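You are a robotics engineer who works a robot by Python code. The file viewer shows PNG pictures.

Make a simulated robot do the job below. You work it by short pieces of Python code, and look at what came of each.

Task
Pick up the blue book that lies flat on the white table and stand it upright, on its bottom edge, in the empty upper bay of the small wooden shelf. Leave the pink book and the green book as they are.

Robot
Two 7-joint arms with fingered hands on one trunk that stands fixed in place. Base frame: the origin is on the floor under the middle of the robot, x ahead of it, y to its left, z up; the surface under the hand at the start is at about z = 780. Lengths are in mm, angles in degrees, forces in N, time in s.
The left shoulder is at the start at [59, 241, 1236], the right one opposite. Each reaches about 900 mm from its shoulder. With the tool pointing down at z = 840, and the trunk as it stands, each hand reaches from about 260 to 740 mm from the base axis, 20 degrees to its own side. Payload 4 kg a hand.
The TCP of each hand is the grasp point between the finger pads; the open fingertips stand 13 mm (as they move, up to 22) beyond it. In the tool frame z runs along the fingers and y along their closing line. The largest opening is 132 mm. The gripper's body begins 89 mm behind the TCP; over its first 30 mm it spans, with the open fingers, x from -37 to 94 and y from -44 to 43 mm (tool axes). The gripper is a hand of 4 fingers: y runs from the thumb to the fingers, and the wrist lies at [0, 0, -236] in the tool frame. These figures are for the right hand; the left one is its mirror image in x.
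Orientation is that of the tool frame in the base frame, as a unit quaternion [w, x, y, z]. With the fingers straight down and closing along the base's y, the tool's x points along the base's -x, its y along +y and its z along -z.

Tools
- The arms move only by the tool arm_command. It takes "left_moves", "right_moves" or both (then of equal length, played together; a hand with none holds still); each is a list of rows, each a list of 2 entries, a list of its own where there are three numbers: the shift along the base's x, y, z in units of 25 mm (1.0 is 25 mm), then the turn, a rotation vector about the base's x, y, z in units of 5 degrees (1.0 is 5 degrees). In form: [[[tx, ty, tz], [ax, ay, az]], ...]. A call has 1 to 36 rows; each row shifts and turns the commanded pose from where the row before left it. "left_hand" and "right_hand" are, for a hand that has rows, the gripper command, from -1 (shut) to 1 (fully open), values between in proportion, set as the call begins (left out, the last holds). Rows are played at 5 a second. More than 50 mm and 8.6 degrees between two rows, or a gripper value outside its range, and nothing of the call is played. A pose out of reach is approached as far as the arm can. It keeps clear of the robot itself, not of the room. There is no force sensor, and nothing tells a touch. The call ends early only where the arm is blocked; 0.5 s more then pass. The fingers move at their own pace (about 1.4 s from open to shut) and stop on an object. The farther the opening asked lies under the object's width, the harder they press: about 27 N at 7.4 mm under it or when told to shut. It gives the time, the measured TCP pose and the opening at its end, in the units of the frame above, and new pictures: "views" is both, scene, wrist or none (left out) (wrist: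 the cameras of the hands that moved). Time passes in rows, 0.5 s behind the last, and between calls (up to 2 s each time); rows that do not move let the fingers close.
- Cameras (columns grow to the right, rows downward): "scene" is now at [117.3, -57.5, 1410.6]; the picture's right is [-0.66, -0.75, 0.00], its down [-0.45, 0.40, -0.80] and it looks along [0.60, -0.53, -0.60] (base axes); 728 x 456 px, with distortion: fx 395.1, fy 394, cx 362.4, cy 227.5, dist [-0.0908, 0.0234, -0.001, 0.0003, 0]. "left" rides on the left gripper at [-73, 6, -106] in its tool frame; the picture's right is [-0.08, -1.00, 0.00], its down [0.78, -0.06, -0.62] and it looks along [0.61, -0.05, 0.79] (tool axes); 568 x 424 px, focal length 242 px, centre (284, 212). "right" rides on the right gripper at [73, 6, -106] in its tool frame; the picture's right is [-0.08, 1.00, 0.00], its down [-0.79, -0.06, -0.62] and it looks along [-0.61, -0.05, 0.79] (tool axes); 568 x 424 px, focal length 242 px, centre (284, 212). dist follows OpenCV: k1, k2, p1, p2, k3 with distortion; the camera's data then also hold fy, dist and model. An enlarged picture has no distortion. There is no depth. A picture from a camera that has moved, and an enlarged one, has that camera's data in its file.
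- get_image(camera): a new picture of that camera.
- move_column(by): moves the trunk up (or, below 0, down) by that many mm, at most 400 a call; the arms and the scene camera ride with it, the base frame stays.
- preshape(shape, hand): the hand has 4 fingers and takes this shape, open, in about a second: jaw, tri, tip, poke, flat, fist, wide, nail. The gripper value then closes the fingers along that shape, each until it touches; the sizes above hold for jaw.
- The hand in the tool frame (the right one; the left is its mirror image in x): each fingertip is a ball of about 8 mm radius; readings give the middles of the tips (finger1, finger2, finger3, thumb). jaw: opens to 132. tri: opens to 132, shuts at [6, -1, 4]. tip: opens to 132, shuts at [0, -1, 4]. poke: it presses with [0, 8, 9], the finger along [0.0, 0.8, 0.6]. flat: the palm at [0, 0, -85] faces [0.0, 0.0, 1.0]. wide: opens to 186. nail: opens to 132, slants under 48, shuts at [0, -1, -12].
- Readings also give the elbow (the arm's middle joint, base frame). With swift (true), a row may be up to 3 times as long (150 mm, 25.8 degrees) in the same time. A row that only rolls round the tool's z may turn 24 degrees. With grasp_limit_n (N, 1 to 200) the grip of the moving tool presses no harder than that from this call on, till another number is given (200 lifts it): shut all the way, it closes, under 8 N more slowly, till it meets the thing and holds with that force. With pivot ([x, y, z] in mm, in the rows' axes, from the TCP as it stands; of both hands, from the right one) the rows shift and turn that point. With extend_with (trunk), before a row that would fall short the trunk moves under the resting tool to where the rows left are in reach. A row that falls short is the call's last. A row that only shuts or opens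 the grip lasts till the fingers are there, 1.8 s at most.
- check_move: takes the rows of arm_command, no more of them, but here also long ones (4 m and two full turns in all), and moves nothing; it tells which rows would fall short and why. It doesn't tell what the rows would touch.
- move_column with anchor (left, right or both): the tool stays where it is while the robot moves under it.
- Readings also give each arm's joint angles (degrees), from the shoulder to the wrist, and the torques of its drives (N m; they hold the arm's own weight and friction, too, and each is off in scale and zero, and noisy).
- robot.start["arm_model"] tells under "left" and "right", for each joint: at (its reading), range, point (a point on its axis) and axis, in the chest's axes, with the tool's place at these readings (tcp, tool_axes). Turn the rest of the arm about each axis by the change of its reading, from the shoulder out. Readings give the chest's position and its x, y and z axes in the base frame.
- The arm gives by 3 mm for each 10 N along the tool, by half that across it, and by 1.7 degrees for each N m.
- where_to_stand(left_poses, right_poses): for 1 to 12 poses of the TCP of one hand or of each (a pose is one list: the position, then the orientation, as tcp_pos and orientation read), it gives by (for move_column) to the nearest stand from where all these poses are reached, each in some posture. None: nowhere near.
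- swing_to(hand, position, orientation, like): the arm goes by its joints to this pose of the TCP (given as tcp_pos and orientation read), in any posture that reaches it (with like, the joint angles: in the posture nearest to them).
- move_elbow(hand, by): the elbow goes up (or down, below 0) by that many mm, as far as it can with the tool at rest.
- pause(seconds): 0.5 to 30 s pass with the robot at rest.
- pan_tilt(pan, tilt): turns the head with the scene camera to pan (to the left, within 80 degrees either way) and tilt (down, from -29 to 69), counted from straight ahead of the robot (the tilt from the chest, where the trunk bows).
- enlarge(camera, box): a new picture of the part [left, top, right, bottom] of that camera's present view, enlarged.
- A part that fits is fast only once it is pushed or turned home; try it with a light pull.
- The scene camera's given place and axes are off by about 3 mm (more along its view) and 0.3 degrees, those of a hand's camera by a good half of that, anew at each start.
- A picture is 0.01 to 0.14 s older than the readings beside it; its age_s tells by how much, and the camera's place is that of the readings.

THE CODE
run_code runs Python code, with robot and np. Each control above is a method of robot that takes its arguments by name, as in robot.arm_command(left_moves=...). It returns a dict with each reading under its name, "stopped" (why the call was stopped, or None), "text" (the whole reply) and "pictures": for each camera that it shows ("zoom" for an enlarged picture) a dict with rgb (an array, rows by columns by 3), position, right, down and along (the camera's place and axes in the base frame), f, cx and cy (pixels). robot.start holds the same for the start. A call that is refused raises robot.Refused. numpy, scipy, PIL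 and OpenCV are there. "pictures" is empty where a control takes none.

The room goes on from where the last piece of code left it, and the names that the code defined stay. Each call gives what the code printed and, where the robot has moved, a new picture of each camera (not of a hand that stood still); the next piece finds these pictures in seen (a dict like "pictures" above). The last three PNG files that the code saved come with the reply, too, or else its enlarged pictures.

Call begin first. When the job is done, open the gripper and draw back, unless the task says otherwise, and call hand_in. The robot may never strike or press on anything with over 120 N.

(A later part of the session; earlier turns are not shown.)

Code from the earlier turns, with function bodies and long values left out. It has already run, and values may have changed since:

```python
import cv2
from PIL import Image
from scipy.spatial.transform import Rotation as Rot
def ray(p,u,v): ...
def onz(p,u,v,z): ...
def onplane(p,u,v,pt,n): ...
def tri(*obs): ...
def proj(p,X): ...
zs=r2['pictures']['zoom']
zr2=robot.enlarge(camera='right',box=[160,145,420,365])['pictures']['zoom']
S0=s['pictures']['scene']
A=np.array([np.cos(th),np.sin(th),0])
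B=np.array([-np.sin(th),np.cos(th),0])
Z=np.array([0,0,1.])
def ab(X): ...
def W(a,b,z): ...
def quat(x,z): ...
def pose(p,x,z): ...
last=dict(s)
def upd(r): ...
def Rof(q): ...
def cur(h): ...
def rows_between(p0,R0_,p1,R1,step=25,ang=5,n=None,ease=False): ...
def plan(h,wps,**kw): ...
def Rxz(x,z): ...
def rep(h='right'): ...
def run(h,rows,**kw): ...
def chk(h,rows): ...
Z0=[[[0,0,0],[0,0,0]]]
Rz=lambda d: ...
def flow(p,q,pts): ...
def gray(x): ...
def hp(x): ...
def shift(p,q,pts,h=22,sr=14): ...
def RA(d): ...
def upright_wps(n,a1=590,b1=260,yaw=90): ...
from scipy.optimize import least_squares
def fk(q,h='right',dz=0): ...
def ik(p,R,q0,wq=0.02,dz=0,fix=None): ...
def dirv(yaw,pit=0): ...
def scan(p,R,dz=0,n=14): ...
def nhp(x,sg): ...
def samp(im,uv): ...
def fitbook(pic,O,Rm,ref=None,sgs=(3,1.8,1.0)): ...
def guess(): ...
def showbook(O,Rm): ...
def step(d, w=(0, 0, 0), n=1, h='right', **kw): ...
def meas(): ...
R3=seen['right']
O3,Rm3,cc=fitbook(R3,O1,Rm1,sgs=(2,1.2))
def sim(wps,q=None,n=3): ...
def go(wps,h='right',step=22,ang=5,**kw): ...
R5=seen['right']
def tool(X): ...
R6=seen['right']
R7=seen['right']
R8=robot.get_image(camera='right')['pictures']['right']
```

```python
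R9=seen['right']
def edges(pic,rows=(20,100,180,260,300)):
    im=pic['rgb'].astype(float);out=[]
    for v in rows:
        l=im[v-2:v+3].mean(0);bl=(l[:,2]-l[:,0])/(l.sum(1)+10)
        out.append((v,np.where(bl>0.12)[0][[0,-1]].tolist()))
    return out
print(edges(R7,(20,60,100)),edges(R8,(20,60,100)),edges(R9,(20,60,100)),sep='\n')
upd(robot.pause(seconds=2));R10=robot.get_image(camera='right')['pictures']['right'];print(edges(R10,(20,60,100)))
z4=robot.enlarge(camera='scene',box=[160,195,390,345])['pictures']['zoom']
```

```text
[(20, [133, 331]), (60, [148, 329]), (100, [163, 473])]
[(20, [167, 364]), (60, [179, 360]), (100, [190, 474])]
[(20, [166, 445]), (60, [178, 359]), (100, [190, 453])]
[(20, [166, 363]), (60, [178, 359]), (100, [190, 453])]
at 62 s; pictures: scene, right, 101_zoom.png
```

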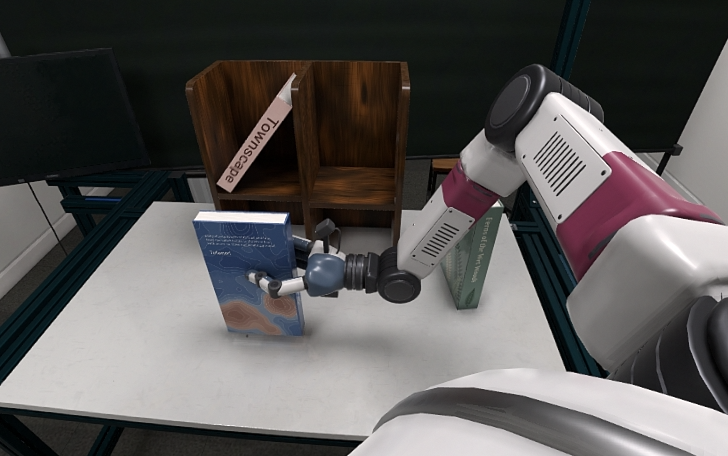

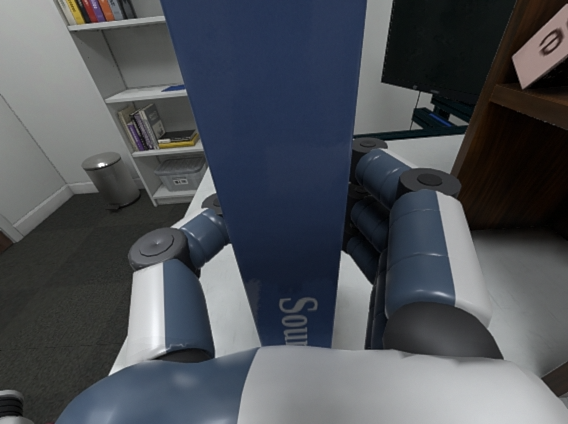

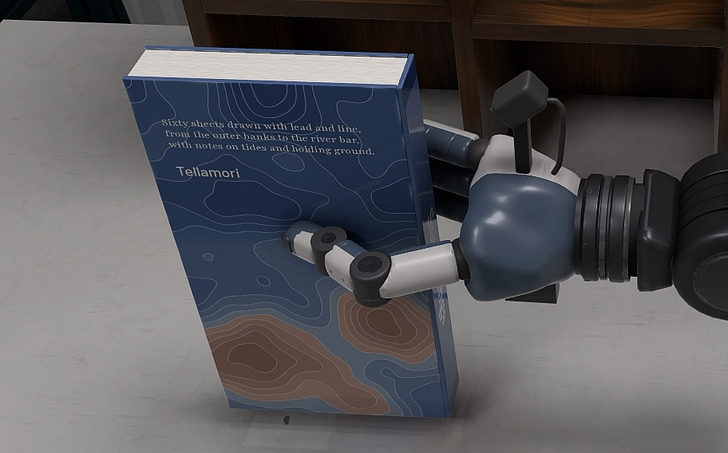

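```python
def pnp(obs,O,Rm):
    def f(x):
        Rr=Rot.from_rotvec(np.radians(x[3:])).as_matrix()@Rm
        return np.concatenate([(proj(p,O+x[:3]+Rr@np.array(g,float))[0]-uv) for p,g,uv in obs])
    r=least_squares(f,np.zeros(6));x=r.x
    print('res',r.fun.round(1));return O+x[:3],Rot.from_rotvec(np.radians(x[3:])).as_matrix()@Rm
hw,hl,T=71.3,132.3,29
obs=[(z4,(hw,-hl,0),(123,79)),(z4,(-hw,-hl,0),(401,88)),(z4,(-hw,hl,0),(452,417)),(z4,(hw,hl,0),(229,408)),(z4,(hw,-hl,-T),(145,46)),(z4,(-hw,-hl,-T),(414,54))]
O4,Rm4=pnp(obs,O3+[0,0,20],Rm3);showbook(O4,Rm4)
p,R=cur('right');print('in tool',tool(O4+Rm4@[0,0,-T/2]),'\n',np.array2string(R.inv().as_matrix()@Rm4,precision=4))
for uv in [(166,20),(363,20),(216,190),(348,190),(260,340),(333,340)]:
    X=onplane(R10,*uv,p+R.apply([0,0,-61.7]),R.apply([0,0,1]));print(uv,tool(X))
z5=robot.enlarge(camera='scene',box=[270,50,440,220])['pictures']['zoom']
```

```text
res [-0.3 -0.2  1.2 -0.3 -1.7  0.3  1.8  0.1 -0.5 -0.  -0.4  0.2]
O [579.11 260.76 930.72] 
axes(cols x fore,y bottom,z back) in abz
 [[-0.021   0.007  -0.9998]
 [ 0.9998  0.0035 -0.021 ]
 [ 0.0034 -1.     -0.0071]]
  bottom corner [581.55 189.25 798.48]
  bottom corner [608.54 189.81 798.67]
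  bottom corner [578.52 333.21 798.97]
  bottom corner [605.51 333.78 799.16]
in tool [-30.68  -1.47  11.13] 
 [[ 0.0043 -0.9999 -0.0121]
 [-0.0356  0.0119 -0.9993]
 [ 0.9994  0.0047 -0.0355]]
(166, 20) [ 73.11 -10.18 -61.7 ]
(363, 20) [ 70.79  19.57 -61.7 ]
(216, 190) [ 42.48 -10.25 -61.7 ]
(348, 190) [ 40.2   19.88 -61.7 ]
(260, 340) [-31.99 -10.47 -61.7 ]
(333, 340) [-34.14  19.9  -61.7 ]
at 62 s; pictures: 103_zoom.png
```

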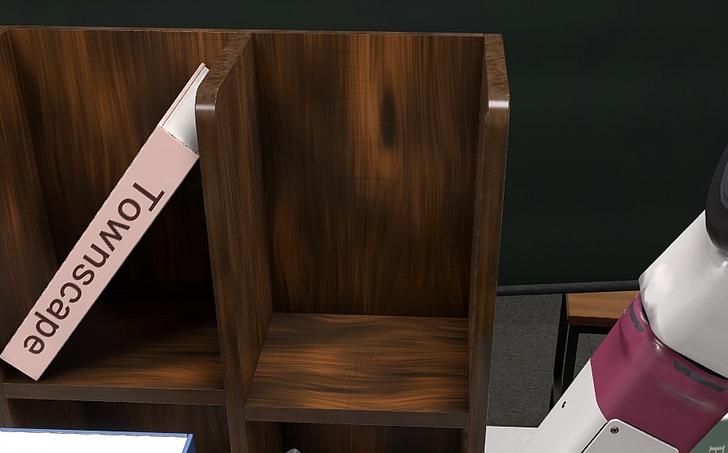

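```python
for uv in [(245,406),(469,411),(273,313),(467,318)]:
    print(uv,ab(onz(z5,*uv,949)),ab(onz(z5,*uv,952)))
print('back-left',ab(tri((z5,273,313),(zr2,226,320))[0]))
print('front-left',ab(tri((z5,245,406),(zr2,332,249))[0]),'front-right',ab(tri((z5,469,411),(zr2,160,150))[0]))
def overlay(pic,pts,name,sc=3,box=None):
    im=cv2.resize(np.ascontiguousarray(pic['rgb']),None,fx=sc,fy=sc,interpolation=cv2.INTER_CUBIC)
    im=(255*(im/255.)**0.6).astype(np.uint8)
    for u,v in proj(pic,np.array(pts)):
        cv2.circle(im,(int((u+.5)*sc),int((v+.5)*sc)),3,(0,255,0),-1)
    if box: im=im[box[1]*sc:box[3]*sc,box[0]*sc:box[2]*sc]
    Image.fromarray(im).save(name)
cs=[W(800,25,951),W(800,201,951),W(962,25,951),W(962,201,951)]
overlay(R3,cs,'o1.png',4,(280,30,480,210))
overlay(zr2,cs,'o2.png',2)
```

```text
(245, 406) [811.59 204.1  949.  ] [807.1  203.05 952.  ]
(469, 411) [816.84  22.92 949.  ] [812.31  23.05 952.  ]
(273, 313) [969.21 205.83 949.  ] [963.69 204.78 952.  ]
(467, 318) [972.06  25.25 949.  ] [966.52  25.37 952.  ]
back-left [960.8  203.95 951.85]
front-left [803.53 201.77 952.88] front-right [800.73  22.26 958.36]
at 62 s; pictures: o1.png, o2.png
```

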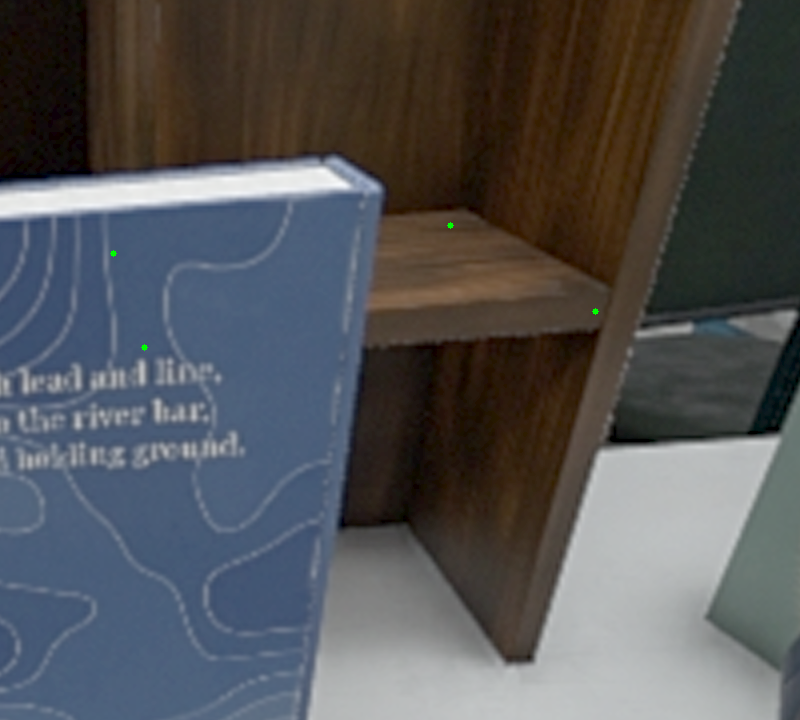

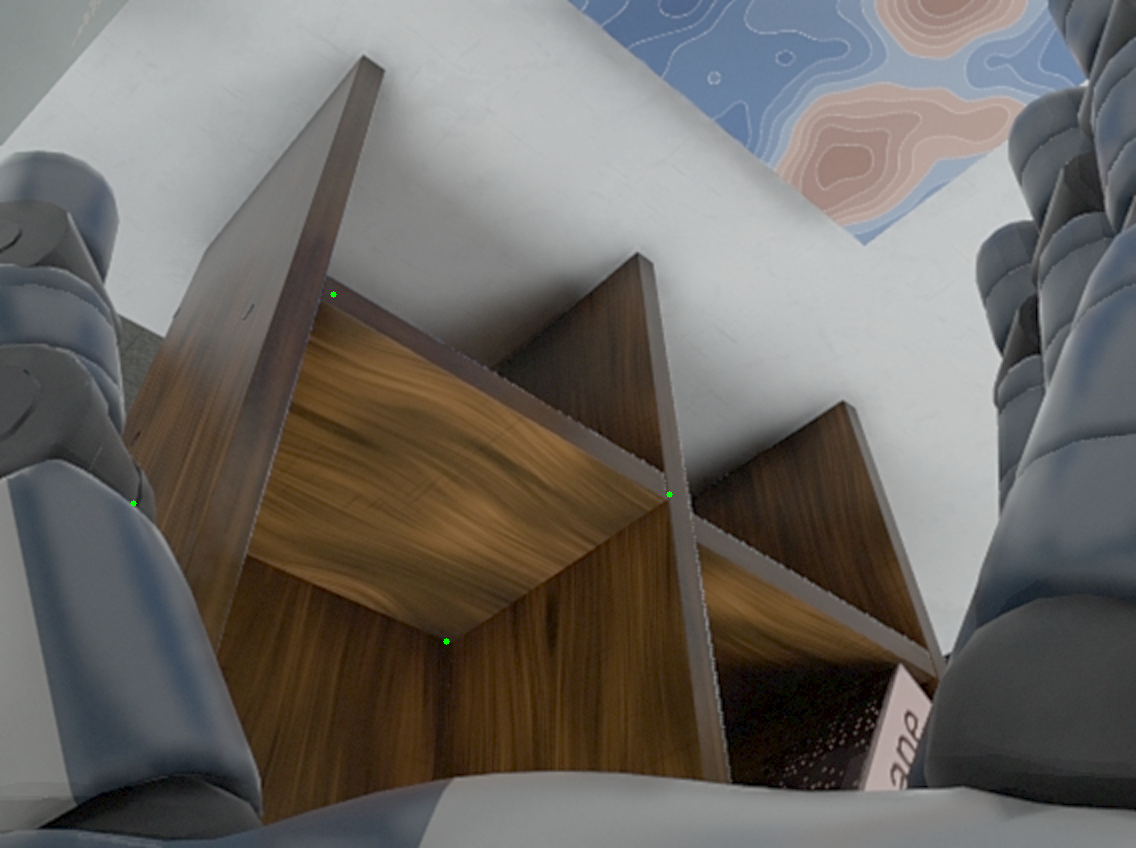

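```python
f4=lambda u,v:(280+u/4-.5,30+v/4-.5)
f2=lambda u,v:(u/2-.5,v/2-.5)
for n,o in dict(FR=[(z5,469,411),(R3,*f4(609,291)),(zr2,*f2(321,301))],BR=[(z5,467,318),(R3,*f4(467,208))],FL=[(z5,245,406),(zr2,*f2(667,500))],BL=[(z5,273,313),(zr2,*f2(450,640))],Rfoot=[(R3,*f4(519,661)),(zs,446,423),(zr2,*f2(373,63))]).items():
    X,e=tri(*o);print(n,ab(X),e)
X,e=tri((R3,*f4(609,291)),(zr2,*f2(321,301)));print('FR wrist only',ab(X),e)
print('back foot',ab(onz(R3,*f4(408,522),778)),ab(onz(R3,*f4(506,661),778)))
```

```text
FR [800.44  22.15 958.47] [1.7, 0.3, 1.4]
BR [945.67  25.33 962.58] [0.8, 0.8]
FL [802.25 201.55 953.98] [1.2, 1.2]
BL [964.62 204.65 949.57] [1.7, 1.7]
Rfoot [799.6  14.4 782.6] [2.4, 2.4, 2.7]
FR wrist only [800.33  21.47 957.88] [0.6, 0.6]
back foot [968.42  16.17 778.  ] [810.74  16.05 778.  ]
at 62 s; pictures: none, as the robot has not moved
```

```python
Rf=Rxz(Z,dirv(-48.2))
r=go([(W(600,245,1040),Rxz(Z,dirv(35))),(W(630,200,1125),Rxz(Z,dirv(0))),(W(690,112,1150),Rf)],step=14,ang=3.5)
```

```text
right abz [ 690.72  111.53 1150.3 ] x [-0.002, 0.001, 1.0] y [-0.042, -0.999, 0.001] z [0.999, -0.042, 0.002]
  w 27.2 J [116.1, 47.2, 42.1, 124.9, 14.4, 114.4, 36.9] elbow [ 548.42 -128.62 1321.9 ] chest [37.5, 0.7, 1241.0] stopped None
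  tips [[22.5, 20.6, 5.1], [-0.2, 20.8, 5.4], [-21.8, 21.8, 4.6], [0.7, -21.9, 3.3]] tq [16.58, -2.91, 7.03, -0.53, -1.2, 0.88, -0.06]
at 68 s; pictures: scene, right
```

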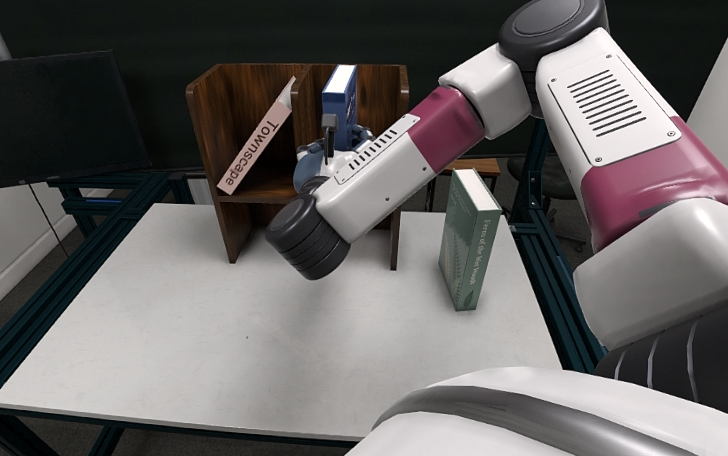

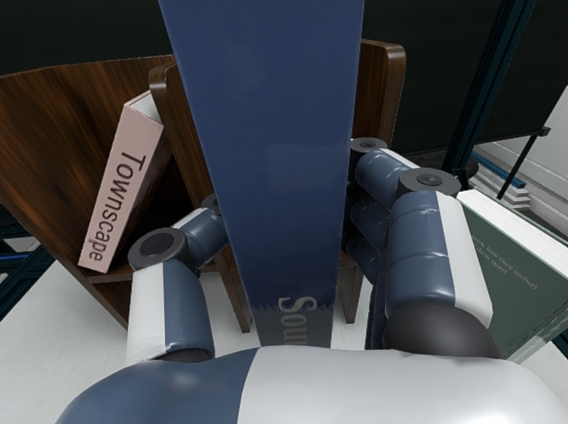

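```python
R11=seen['right'];print(edges(R11,(20,60,100)))
z6=robot.enlarge(camera='scene',box=[285,55,415,145])['pictures']['zoom']
p,R=cur('right')
for uv in [(164,20),(361,20)]:
    X=onplane(R11,*uv,p+R.apply([0,0,-61.7]),R.apply([0,0,1]));print(uv,tool(X))
print('div top front',ab(onplane(R11,156,80,W(800,0,0),A)),'right top front',ab(onplane(R11,397,55,W(800,0,0),A)))
print('feet',ab(onz(R11,246,332,780)),ab(onz(R11,350,323,780)))
```

```text
[(20, [162, 527]), (60, [177, 510]), (100, [188, 493])]
(164, 20) [ 72.44 -11.62 -61.7 ]
(361, 20) [ 70.19  17.34 -61.7 ]
div top front [ 800.    202.99 1193.66] right top front [ 800.     15.53 1194.96]
feet [803.41 204.61 780.  ] [804.22  13.27 780.  ]
at 68 s; pictures: 107_zoom.png
```

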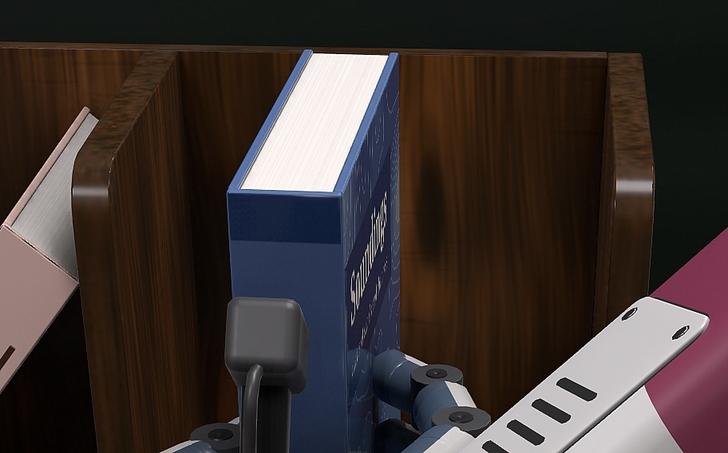

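```python
zt=1150.3+101.6
for uv in [(227,194),(342,197),(304,49),(399,53)]: print(ab(onz(z6,*uv,zt)))
for uv in [(72,192),(109,192),(178,52),(617,185),(653,185),(609,53)]: print('shelf',ab(onz(z6,*uv,1200)))
r=go([(W(780,111,1148),Rf)],step=12)
```

```text
[ 619.   128.1 1251.9]
[ 618.71   98.07 1251.9 ]
[ 760.12  124.97 1251.9 ]
[ 757.5    94.46 1251.9 ]
shelf [ 775.04  208.78 1200.  ]
shelf [ 775.92  196.12 1200.  ]
shelf [ 954.28  203.18 1200.  ]
shelf [ 795.38   22.29 1200.  ]
shelf [ 796.24    9.87 1200.  ]
shelf [ 965.15   23.91 1200.  ]
right abz [ 781.23  111.17 1147.8 ] x [-0.001, -0.001, 1.0] y [-0.053, -0.999, -0.001] z [0.999, -0.053, 0.001]
  w 27.2 J [116.8, 49.5, 39.6, 110.1, 11.7, 98.4, 34.3] elbow [ 545.48 -142.57 1319.3 ] chest [37.5, 0.7, 1241.0] stopped None
  tips [[22.5, 20.6, 5.1], [-0.2, 20.8, 5.4], [-21.8, 21.8, 4.6], [0.7, -21.9, 3.3]] tq [17.87, -3.54, 7.0, -1.46, -1.55, 0.72, -0.06]
at 70 s; pictures: scene, right
```

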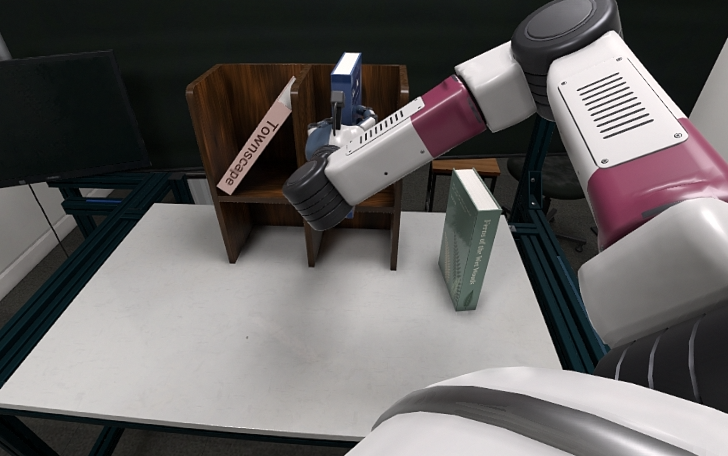

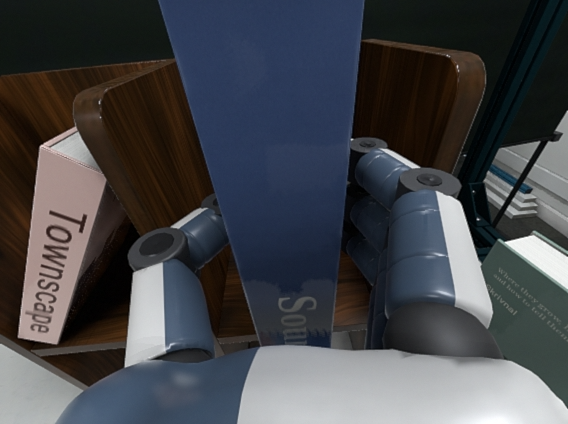

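```python
R12=seen['right'];S12=seen['scene']
z7=robot.enlarge(camera='right',box=[350,20,500,132])['pictures']['zoom']
z8=robot.enlarge(camera='right',box=[170,240,400,370])['pictures']['zoom']
z9=robot.enlarge(camera='scene',box=[290,45,420,135])['pictures']['zoom']
```

```text
at 70 s; pictures: 111_zoom.png, 112_zoom.png, 113_zoom.png
```

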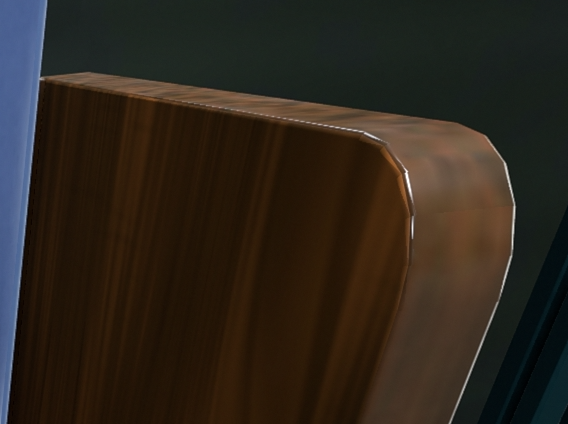

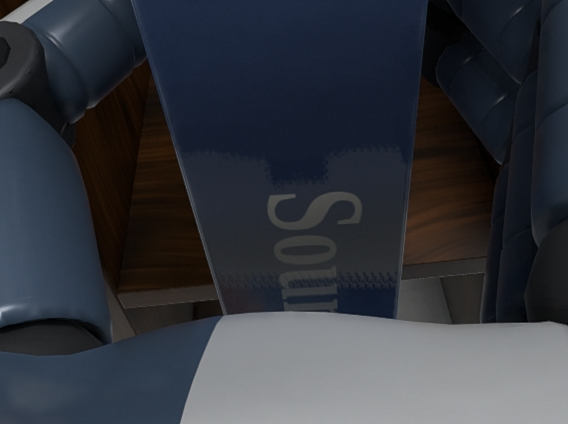

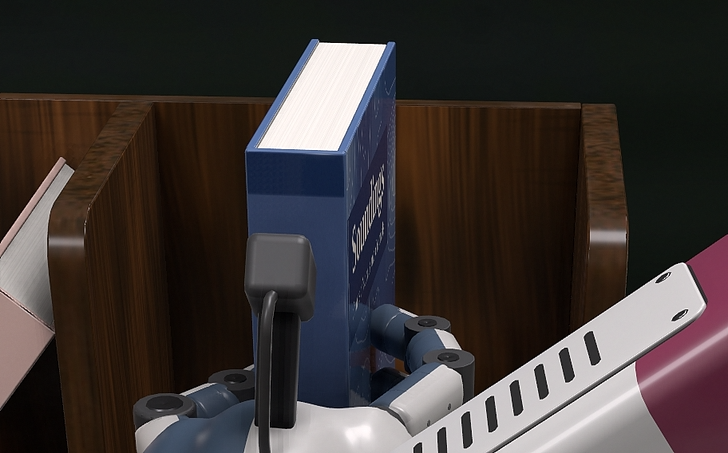

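```python
X,e=tri((z7,88,72),(z9,616,104));print('back outer top',ab(X),e)
for z in (1198,1200,1203): print(z,ab(onz(z7,88,72,z)),ab(onz(z9,616,104,z)),ab(onz(z9,581,108,z)),ab(onz(z9,153,101,z)))
print('on b=8',ab(onplane(z7,88,72,W(0,8.5,0),B)),'front outer',ab(onplane(z7,514,207,W(0,8.5,0),B)))
X,e=tri((z8,118,295),(z5,245,406));print('floor FL',ab(X),e)
for z in (955,958,961): print(z,ab(onz(z8,118,295,z)),ab(onz(z8,485,258,z)))
zt=1147.8+101.6
for uv in [(246,152),(344,154),(312,39),(395,42)]: print(ab(onz(z9,*uv,zt)))
```

```text
back outer top [ 956.03    9.91 1201.28] [1.3, 1.3]
1198 [ 987.04   -1.92 1198.  ] [ 973.52    9.91 1198.  ] [ 966.26   24.67 1198.  ] [ 964.71  205.43 1198.  ]
1200 [ 958.13    8.4  1200.  ] [ 965.69   10.21 1200.  ] [ 958.5    24.82 1200.  ] [ 956.96  203.93 1200.  ]
1203 [ 914.77   23.88 1203.  ] [ 953.94   10.65 1203.  ] [ 946.86   25.06 1203.  ] [ 945.34  201.67 1203.  ]
on b=8 [ 957.85    8.5  1200.02] front outer [ 800.13    8.5  1192.65]
floor FL [803.45 199.03 953.51] [3.3, 3.3]
955 [802.34 195.09 955.  ] [803.59  32.63 955.  ]
958 [800.89 194.12 958.  ] [802.13  33.5  958.  ]
961 [799.45 193.15 961.  ] [800.67  34.38 961.  ]
[ 711.09  129.15 1249.4 ]
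[ 711.06   99.67 1249.4 ]
[ 851.41  124.23 1249.4 ]
[ 849.07   94.29 1249.4 ]
at 70 s; pictures: none, as the robot has not moved
```

```python
Rf=Rxz(Z,dirv(-46.4))
r=go([(W(845,111,1143),Rf)],step=11)
r=go([(W(863,111,1131),Rf)],step=5)
z9=robot.enlarge(camera='scene',box=[290,45,420,135])['pictures']['zoom']
```

```text
right abz [ 843.83  108.14 1142.2 ] x [0.0, 0.0, 1.0] y [-0.019, -1.0, 0.0] z [1.0, -0.019, 0.0]
  w 27.2 J [115.8, 50.4, 38.0, 99.1, 8.9, 85.3, 34.1] elbow [ 551.38 -147.4  1313.6 ] chest [37.4, 0.7, 1241.0] stopped None
  tips [[22.5, 20.6, 5.1], [-0.2, 20.8, 5.4], [-21.8, 21.8, 4.6], [0.7, -21.9, 3.3]] tq [18.69, -4.05, 7.24, -2.15, -1.52, 0.71, -0.02]
right abz [ 863.96  112.31 1129.8 ] x [0.002, 0.002, 1.0] y [-0.017, -1.0, 0.002] z [1.0, -0.017, -0.002]
  w 27.2 J [113.1, 48.9, 38.2, 93.9, 8.7, 82.1, 35.5] elbow [ 551.09 -135.17 1308.5 ] chest [37.5, 0.7, 1241.0] stopped None
  tips [[22.5, 20.6, 5.1], [-0.2, 20.8, 5.4], [-21.8, 21.8, 4.6], [0.7, -21.9, 3.3]] tq [19.61, -3.52, 7.12, -2.6, -1.44, 0.76, -0.05]
at 73 s; pictures: scene, right, 118_zoom.png
```

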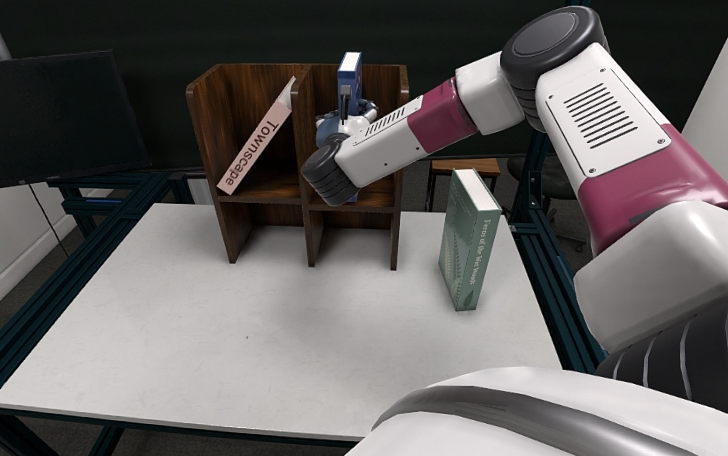

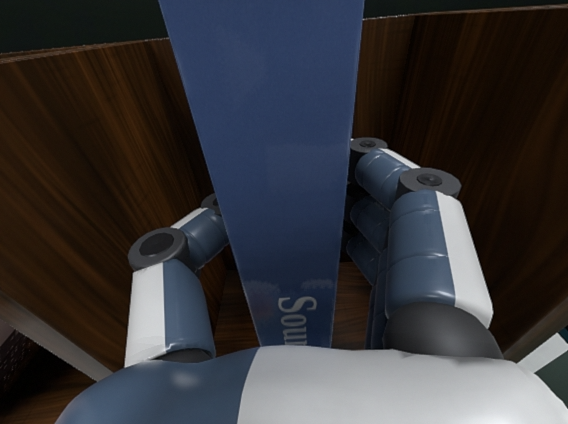

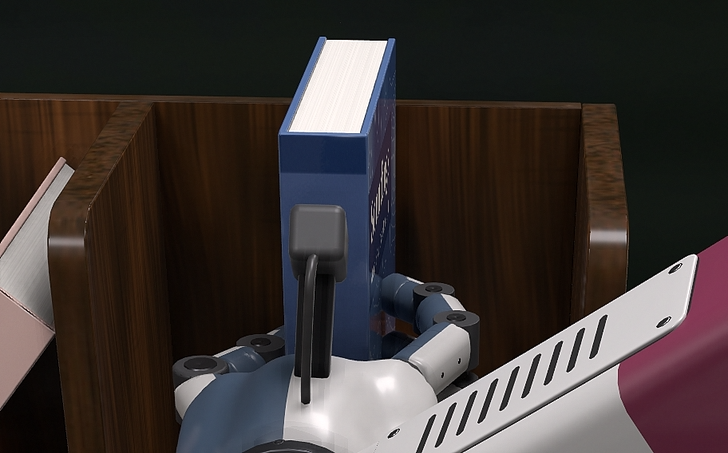

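```python
za=robot.enlarge(camera='scene',box=[300,165,400,228])['pictures']['zoom']
step([0,0,-3],n=1)
for i in range(10):
    step([0,0,-1.5])
    if last['right_joint torques'][4]>-0.95: break
zb2=robot.enlarge(camera='scene',box=[300,165,400,228])['pictures']['zoom']
```

```text
right abz [ 863.32  113.23 1127.4 ] x [0.001, 0.001, 1.0] y [-0.019, -1.0, 0.001] z [1.0, -0.019, -0.001]
  w 27.2 J [112.8, 48.8, 38.1, 93.9, 8.6, 82.2, 35.8] elbow [ 549.59 -133.13 1306.3 ] chest [37.5, 0.8, 1241.0] stopped None
  tips [[22.5, 20.6, 5.1], [-0.2, 20.8, 5.4], [-21.8, 21.8, 4.6], [0.7, -21.9, 3.3]] tq [19.63, -3.53, 7.04, -2.5, -1.4, 0.84, -0.05]
right abz [ 864.36  115.   1124.8 ] x [0.001, 0.001, 1.0] y [-0.015, -1.0, 0.001] z [1.0, -0.015, -0.001]
  w 26.6 J [112.6, 48.7, 38.1, 93.7, 8.6, 82.2, 36.0] elbow [ 549.61 -137.09 1305.7 ] chest [37.5, 0.7, 1241.0] stopped None
  tips [[22.5, 20.6, 5.1], [-0.2, 20.8, 5.4], [-23.1, 21.8, 3.9], [0.7, -21.9, 3.3]] tq [18.77, -4.4, 7.08, -3.09, -1.5, 0.86, -0.01]
right abz [ 864.1   112.31 1124.1 ] x [0.001, 0.001, 1.0] y [-0.019, -1.0, 0.001] z [1.0, -0.019, -0.001]
  w 26.6 J [112.4, 48.7, 38.1, 93.7, 8.5, 82.3, 36.2] elbow [ 553.34 -133.32 1304.2 ] chest [37.6, 0.7, 1241.0] stopped None
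  tips [[22.5, 20.6, 5.1], [-0.2, 20.8, 5.4], [-23.1, 21.8, 3.9], [0.7, -21.9, 3.3]] tq [18.65, -4.15, 7.3, -2.82, -1.39, 0.78, -0.01]
right abz [ 864.38  113.16 1122.9 ] x [0.003, 0.001, 1.0] y [-0.019, -1.0, 0.001] z [1.0, -0.019, -0.003]
  w 26.6 J [112.2, 48.6, 38.1, 93.5, 8.4, 82.2, 36.4] elbow [ 550.53 -136.45 1300.9 ] chest [37.6, 0.7, 1241.0] stopped None
  tips [[22.5, 20.6, 5.1], [-0.2, 20.8, 5.4], [-23.1, 21.8, 3.9], [0.7, -21.9, 3.3]] tq [18.77, -4.14, 7.09, -2.89, -1.46, 0.87, 0.0]
right abz [ 864.23  113.45 1120.7 ] x [-0.0, -0.0, 1.0] y [-0.016, -1.0, 0.0] z [1.0, -0.016, 0.0]
  w 26.6 J [112.0, 48.5, 38.1, 93.4, 8.3, 82.3, 36.5] elbow [ 552.48 -131.91 1302.5 ] chest [37.5, 0.8, 1241.0] stopped None
  tips [[22.5, 20.6, 5.1], [-0.2, 20.8, 5.4], [-23.1, 21.8, 3.9], [0.7, -21.9, 3.3]] tq [19.17, -2.94, 6.59, -2.36, -1.37, 0.85, -0.01]
right abz [ 864.38  112.32 1119.3 ] x [-0.003, 0.0, 1.0] y [-0.017, -1.0, 0.0] z [1.0, -0.017, 0.003]
  w 26.6 J [111.8, 48.5, 38.0, 93.4, 8.2, 82.4, 36.7] elbow [ 552.48 -131.91 1302.5 ] chest [37.2, 0.9, 1241.0] stopped None
  tips [[22.9, 19.9, 5.1], [-0.2, 20.8, 5.4], [-23.1, 21.8, 3.9], [0.7, -21.9, 3.3]] tq [16.92, -3.93, 6.6, -2.6, -0.8, 0.52, -0.02]
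at 77 s; pictures: scene, right, 120_zoom.png, 127_zoom.png
```

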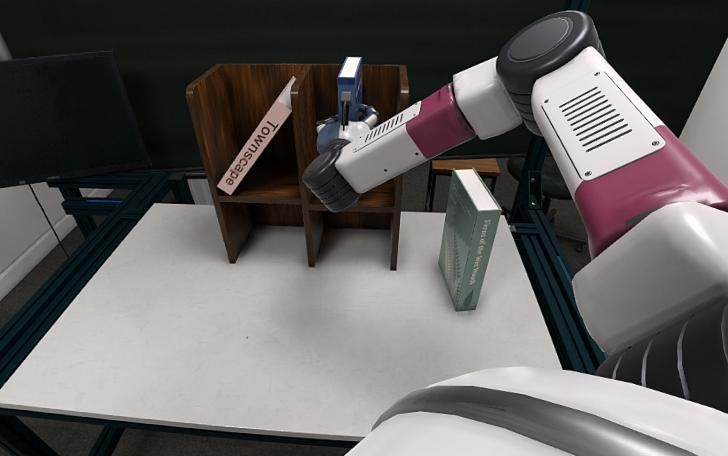

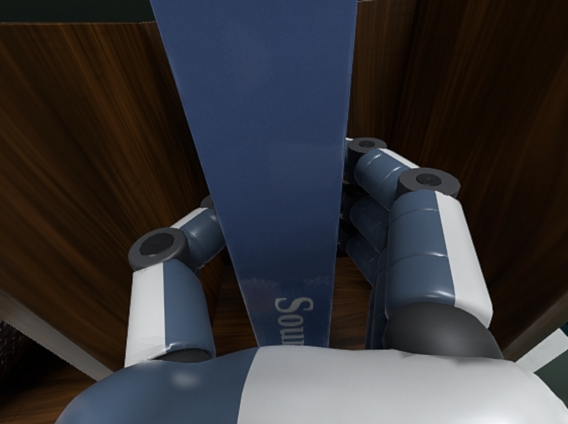

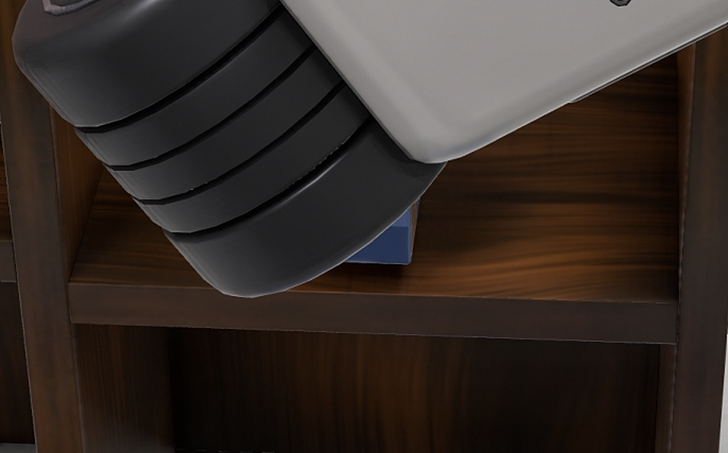

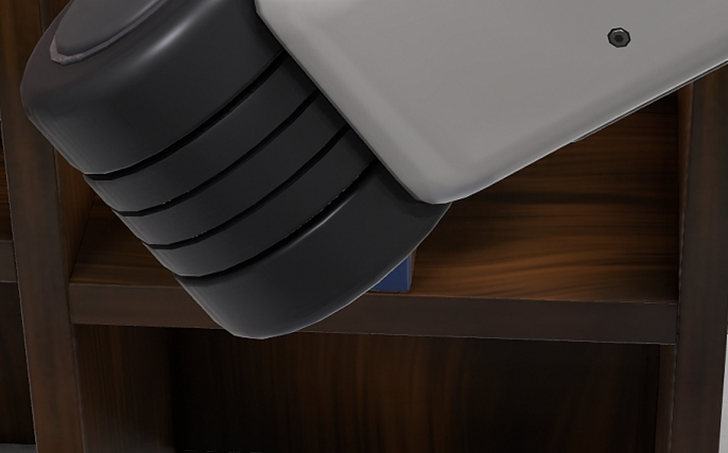

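```python
run('right',Z0*2,right_hand=-0.42)
run('right',Z0*2,right_hand=0.0)
R13=robot.get_image(camera='right')['pictures']['right']
```

```text
right abz [ 863.17  113.37 1119.1 ] x [0.0, 0.0, 1.0] y [-0.019, -1.0, 0.0] z [1.0, -0.019, 0.0]
  w 36.6 J [111.7, 48.5, 38.0, 93.4, 8.2, 82.4, 36.8] elbow [ 552.48 -131.91 1302.5 ] chest [37.3, 0.9, 1241.0] stopped None
  tips [[22.8, 26.5, 5.3], [0.3, 27.7, 5.8], [-22.8, 26.4, 5.3], [0.0, -27.4, 4.4]] tq [17.81, -3.63, 6.52, -2.28, -0.95, 0.52, -0.03]
right abz [ 863.17  113.37 1119.1 ] x [-0.0, -0.0, 1.0] y [-0.016, -1.0, 0.0] z [1.0, -0.016, 0.0]
  w 64.8 J [111.7, 48.5, 38.0, 93.4, 8.2, 82.4, 36.8] elbow [ 552.48 -131.91 1302.5 ] chest [37.3, 0.9, 1241.0] stopped None
  tips [[22.8, 39.8, 5.2], [0.6, 41.3, 5.0], [-23.2, 40.9, 5.6], [-0.1, -42.4, 3.5]] tq [17.71, -3.33, 6.3, -2.23, -0.92, 0.52, -0.05]
at 79 s; pictures: scene, right
```

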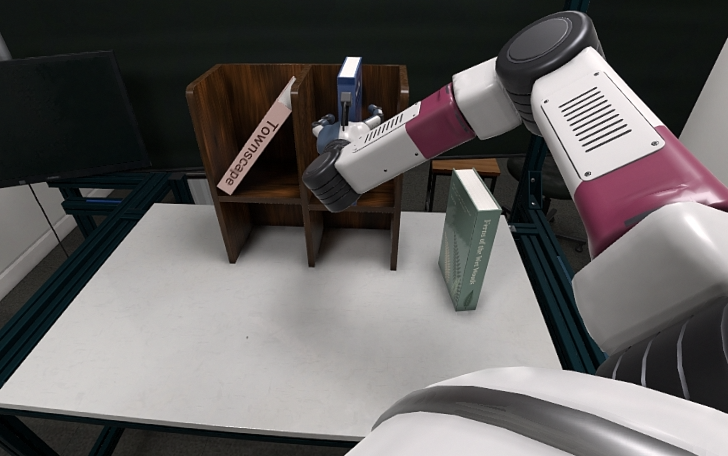

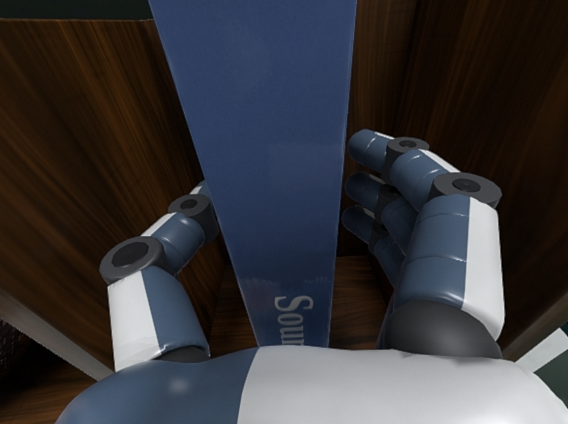

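```python
r=go([(W(735,114,1122),Rf)],step=12)
```

```text
right abz [ 736.67  112.56 1124.2 ] x [-0.0, -0.0, 1.0] y [-0.016, -1.0, 0.0] z [1.0, -0.016, 0.0]
  w 65.2 J [114.7, 48.4, 38.6, 117.3, 10.3, 104.9, 38.1] elbow [ 548.68 -134.77 1312.3 ] chest [37.2, 1.0, 1241.0] stopped None
  tips [[22.8, 40.6, 5.2], [0.6, 41.3, 5.0], [-23.2, 40.9, 5.6], [-0.1, -42.4, 3.5]] tq [14.9, -3.53, 6.61, -1.07, -0.79, 0.6, -0.02]
at 82 s; pictures: scene, right
```

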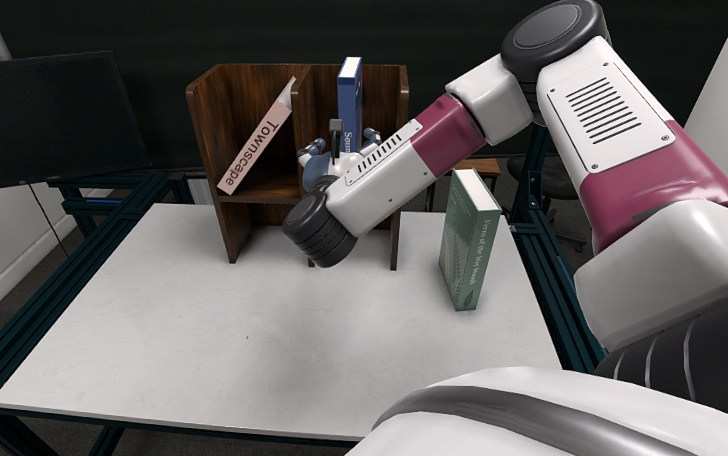

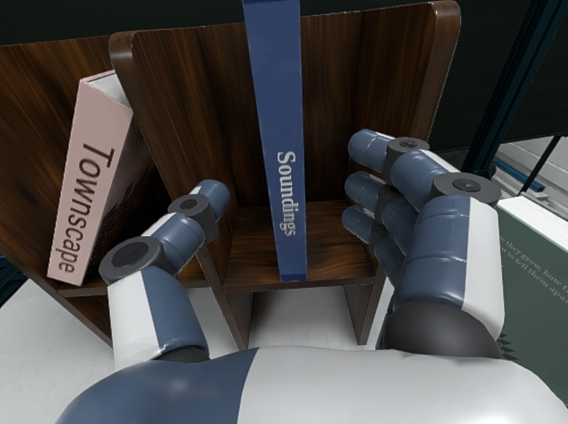

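```python
r=go([(W(690,118,1135),Rxz(Z,dirv(-35,8))),(W(600,120,1140),Rxz(Z,dirv(0,20))),(W(540,90,1120),Rxz(Z,dirv(30,35)))],step=18,ang=5)
run('right',Z0,right_hand=1.0)
upd(robot.pause(seconds=3))
ze=robot.enlarge(camera='scene',box=[170,45,530,320])['pictures']['zoom']
Se=robot.get_image(camera='scene')['pictures']['scene']
print('pink/green/shelf shifts px\n',shift(S0,Se,[(255,150),(232,182),(480,240),(466,290),(232,250),(195,90)],h=12,sr=8))
```

```text
right hand would fall short: row 9, 10, 11, 12, 13, 14 (row 9: joint 4 at its end (1 is at the shoulder); short by 10.0 mm and 4.0 degrees; another posture of the arm reaches the last pose; with extend_with the robot looks for a place from which the rows are in reach)
right fingertips at the last pose, as now bent (base frame): [[479.0, -347.0, 1135.0], [467.0, -353.0, 1116.0], [456.0, -360.0, 1097.0], [425.0, -282.0, 1116.0]]
right abz [ 737.03  112.63 1123.9 ] x [-0.001, 0.001, 1.0] y [-0.017, -1.0, 0.001] z [1.0, -0.017, 0.001]
  w 131.3 J [114.6, 48.3, 38.6, 117.2, 10.3, 104.9, 38.1] elbow [ 548.68 -134.77 1312.3 ] chest [37.3, 0.9, 1241.0] stopped None
  tips [[22.5, 74.2, 4.5], [0.1, 73.2, 6.1], [-23.3, 73.4, 5.3], [0.6, -75.3, 3.9]] tq [15.64, -3.36, 6.23, -0.74, -0.9, 0.53, -0.08]
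pink/green/shelf shifts px
 [[-0.1  -0.06 -1.39 -1.11 -0.02 -0.02]
 [ 1.11  0.87  0.57  0.16  0.21  1.52]
 [ 0.99  1.    0.95  0.97  0.99  0.97]]
at 86 s; pictures: scene, right, 139_zoom.png
```

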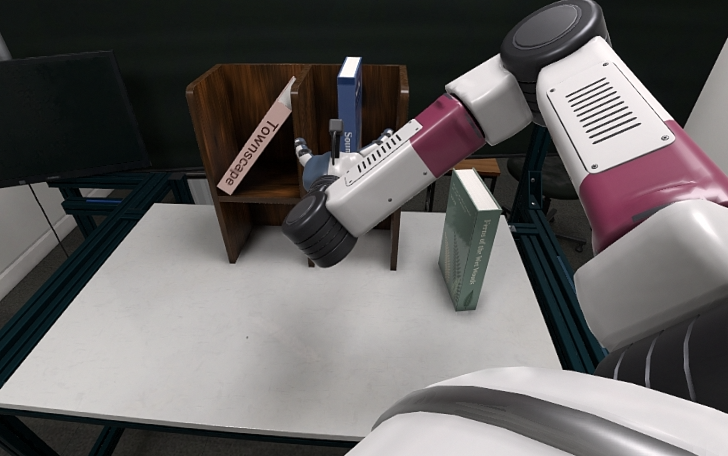

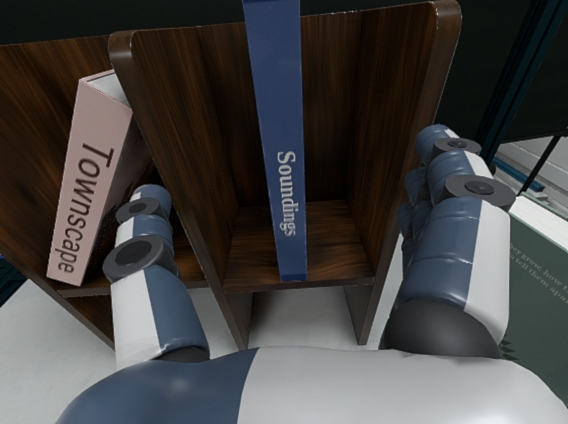

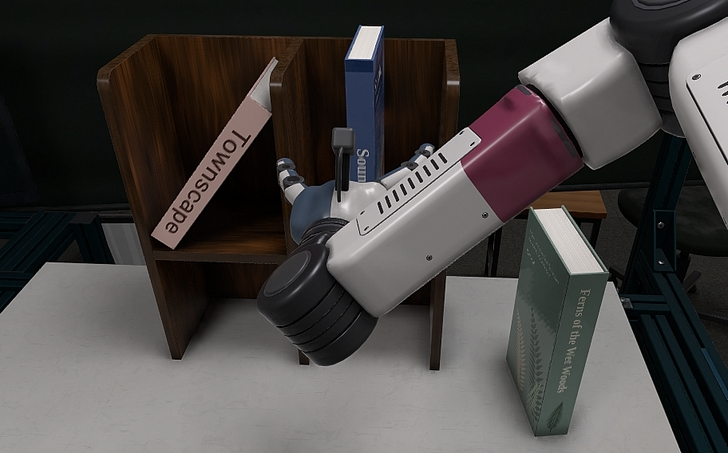

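```python
r=go([(W(695,130,1130),Rxz(Z,dirv(-35,5))),(W(630,200,1110),Rxz(Z,dirv(0,10))),(W(580,230,1000),Rxz(Z,dirv(35,15)))],step=18,ang=5)
upd(robot.pause(seconds=3))
ze=robot.enlarge(camera='scene',box=[170,45,530,320])['pictures']['zoom']
ze2=robot.enlarge(camera='scene',box=[270,45,440,220])['pictures']['zoom']
```

```text
right abz [579.52 229.05 998.7 ] x [0.042, 0.26, 0.965] y [0.986, -0.166, 0.002] z [0.161, 0.951, -0.264]
  w 131.8 J [109.3, 68.5, 34.9, 117.2, -67.7, 25.7, 61.0] elbow [ 534.53 -244.54 1256.5 ] chest [38.9, 0.3, 1238.9] stopped None
  tips [[22.5, 74.2, 4.5], [-0.1, 73.5, 5.0], [-22.6, 74.3, 4.5], [0.2, -76.5, 3.2]] tq [11.75, -3.32, 7.43, 0.89, -0.22, 0.77, -0.1]
at 93 s; pictures: scene, right, 145_zoom.png, 146_zoom.png
```

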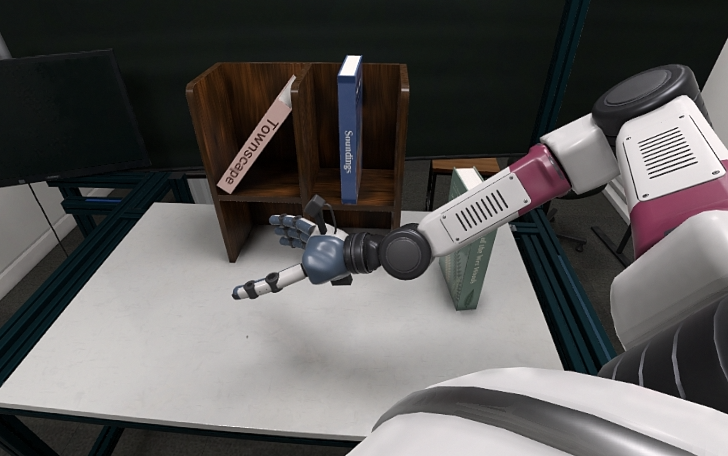

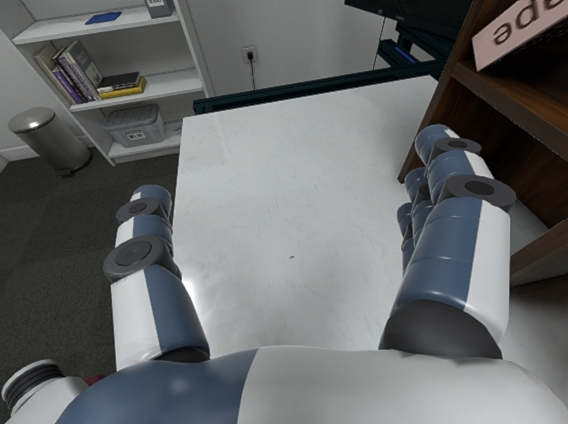

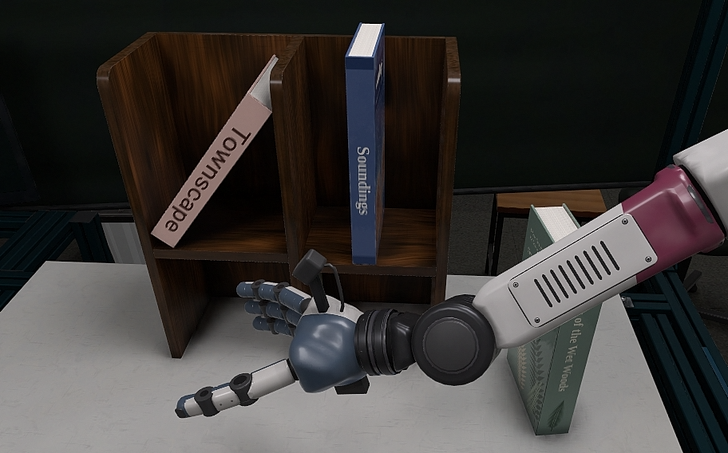

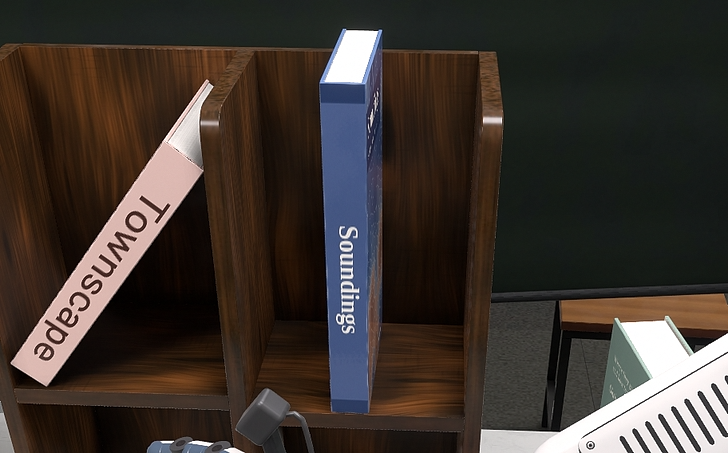

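```python
c=[ab(onplane(ze2,*uv,W(803,0,0),A)) for uv in [(320,83),(365,85),(331,412),(368,413)]]
print(np.array(c));d=(c[0]+c[1]-c[2]-c[3])/2;print('lean deg',np.degrees(np.arctan2(d[1],d[2])))
Se=seen['scene']
print('green foot start',onz(S0,457,310,780),onz(S0,477,309,780),'now',onz(ze,534,435,780),onz(ze,569,433,780))
print('pink foot start',ab(onplane(zs,146,284,W(803,0,0),A)),'now',ab(onplane(ze2,47,386,W(803,0,0),A)))
```

```text
[[ 803.    131.89 1219.11]
 [ 803.    101.87 1218.41]
 [ 803.    132.86  956.81]
 [ 803.    102.29  957.23]]
lean deg -0.15171984076606781
green foot start [ 398.67 -569.64  780.  ] [ 371.94 -603.24  780.  ] now [ 399.03 -565.74  780.  ] [ 370.83 -602.8   780.  ]
pink foot start [803.   368.66 971.67] now [803.   368.66 971.77]
at 93 s; pictures: none, as the robot has not moved
```

Request:
hand_in()

```text
Handed in.
```

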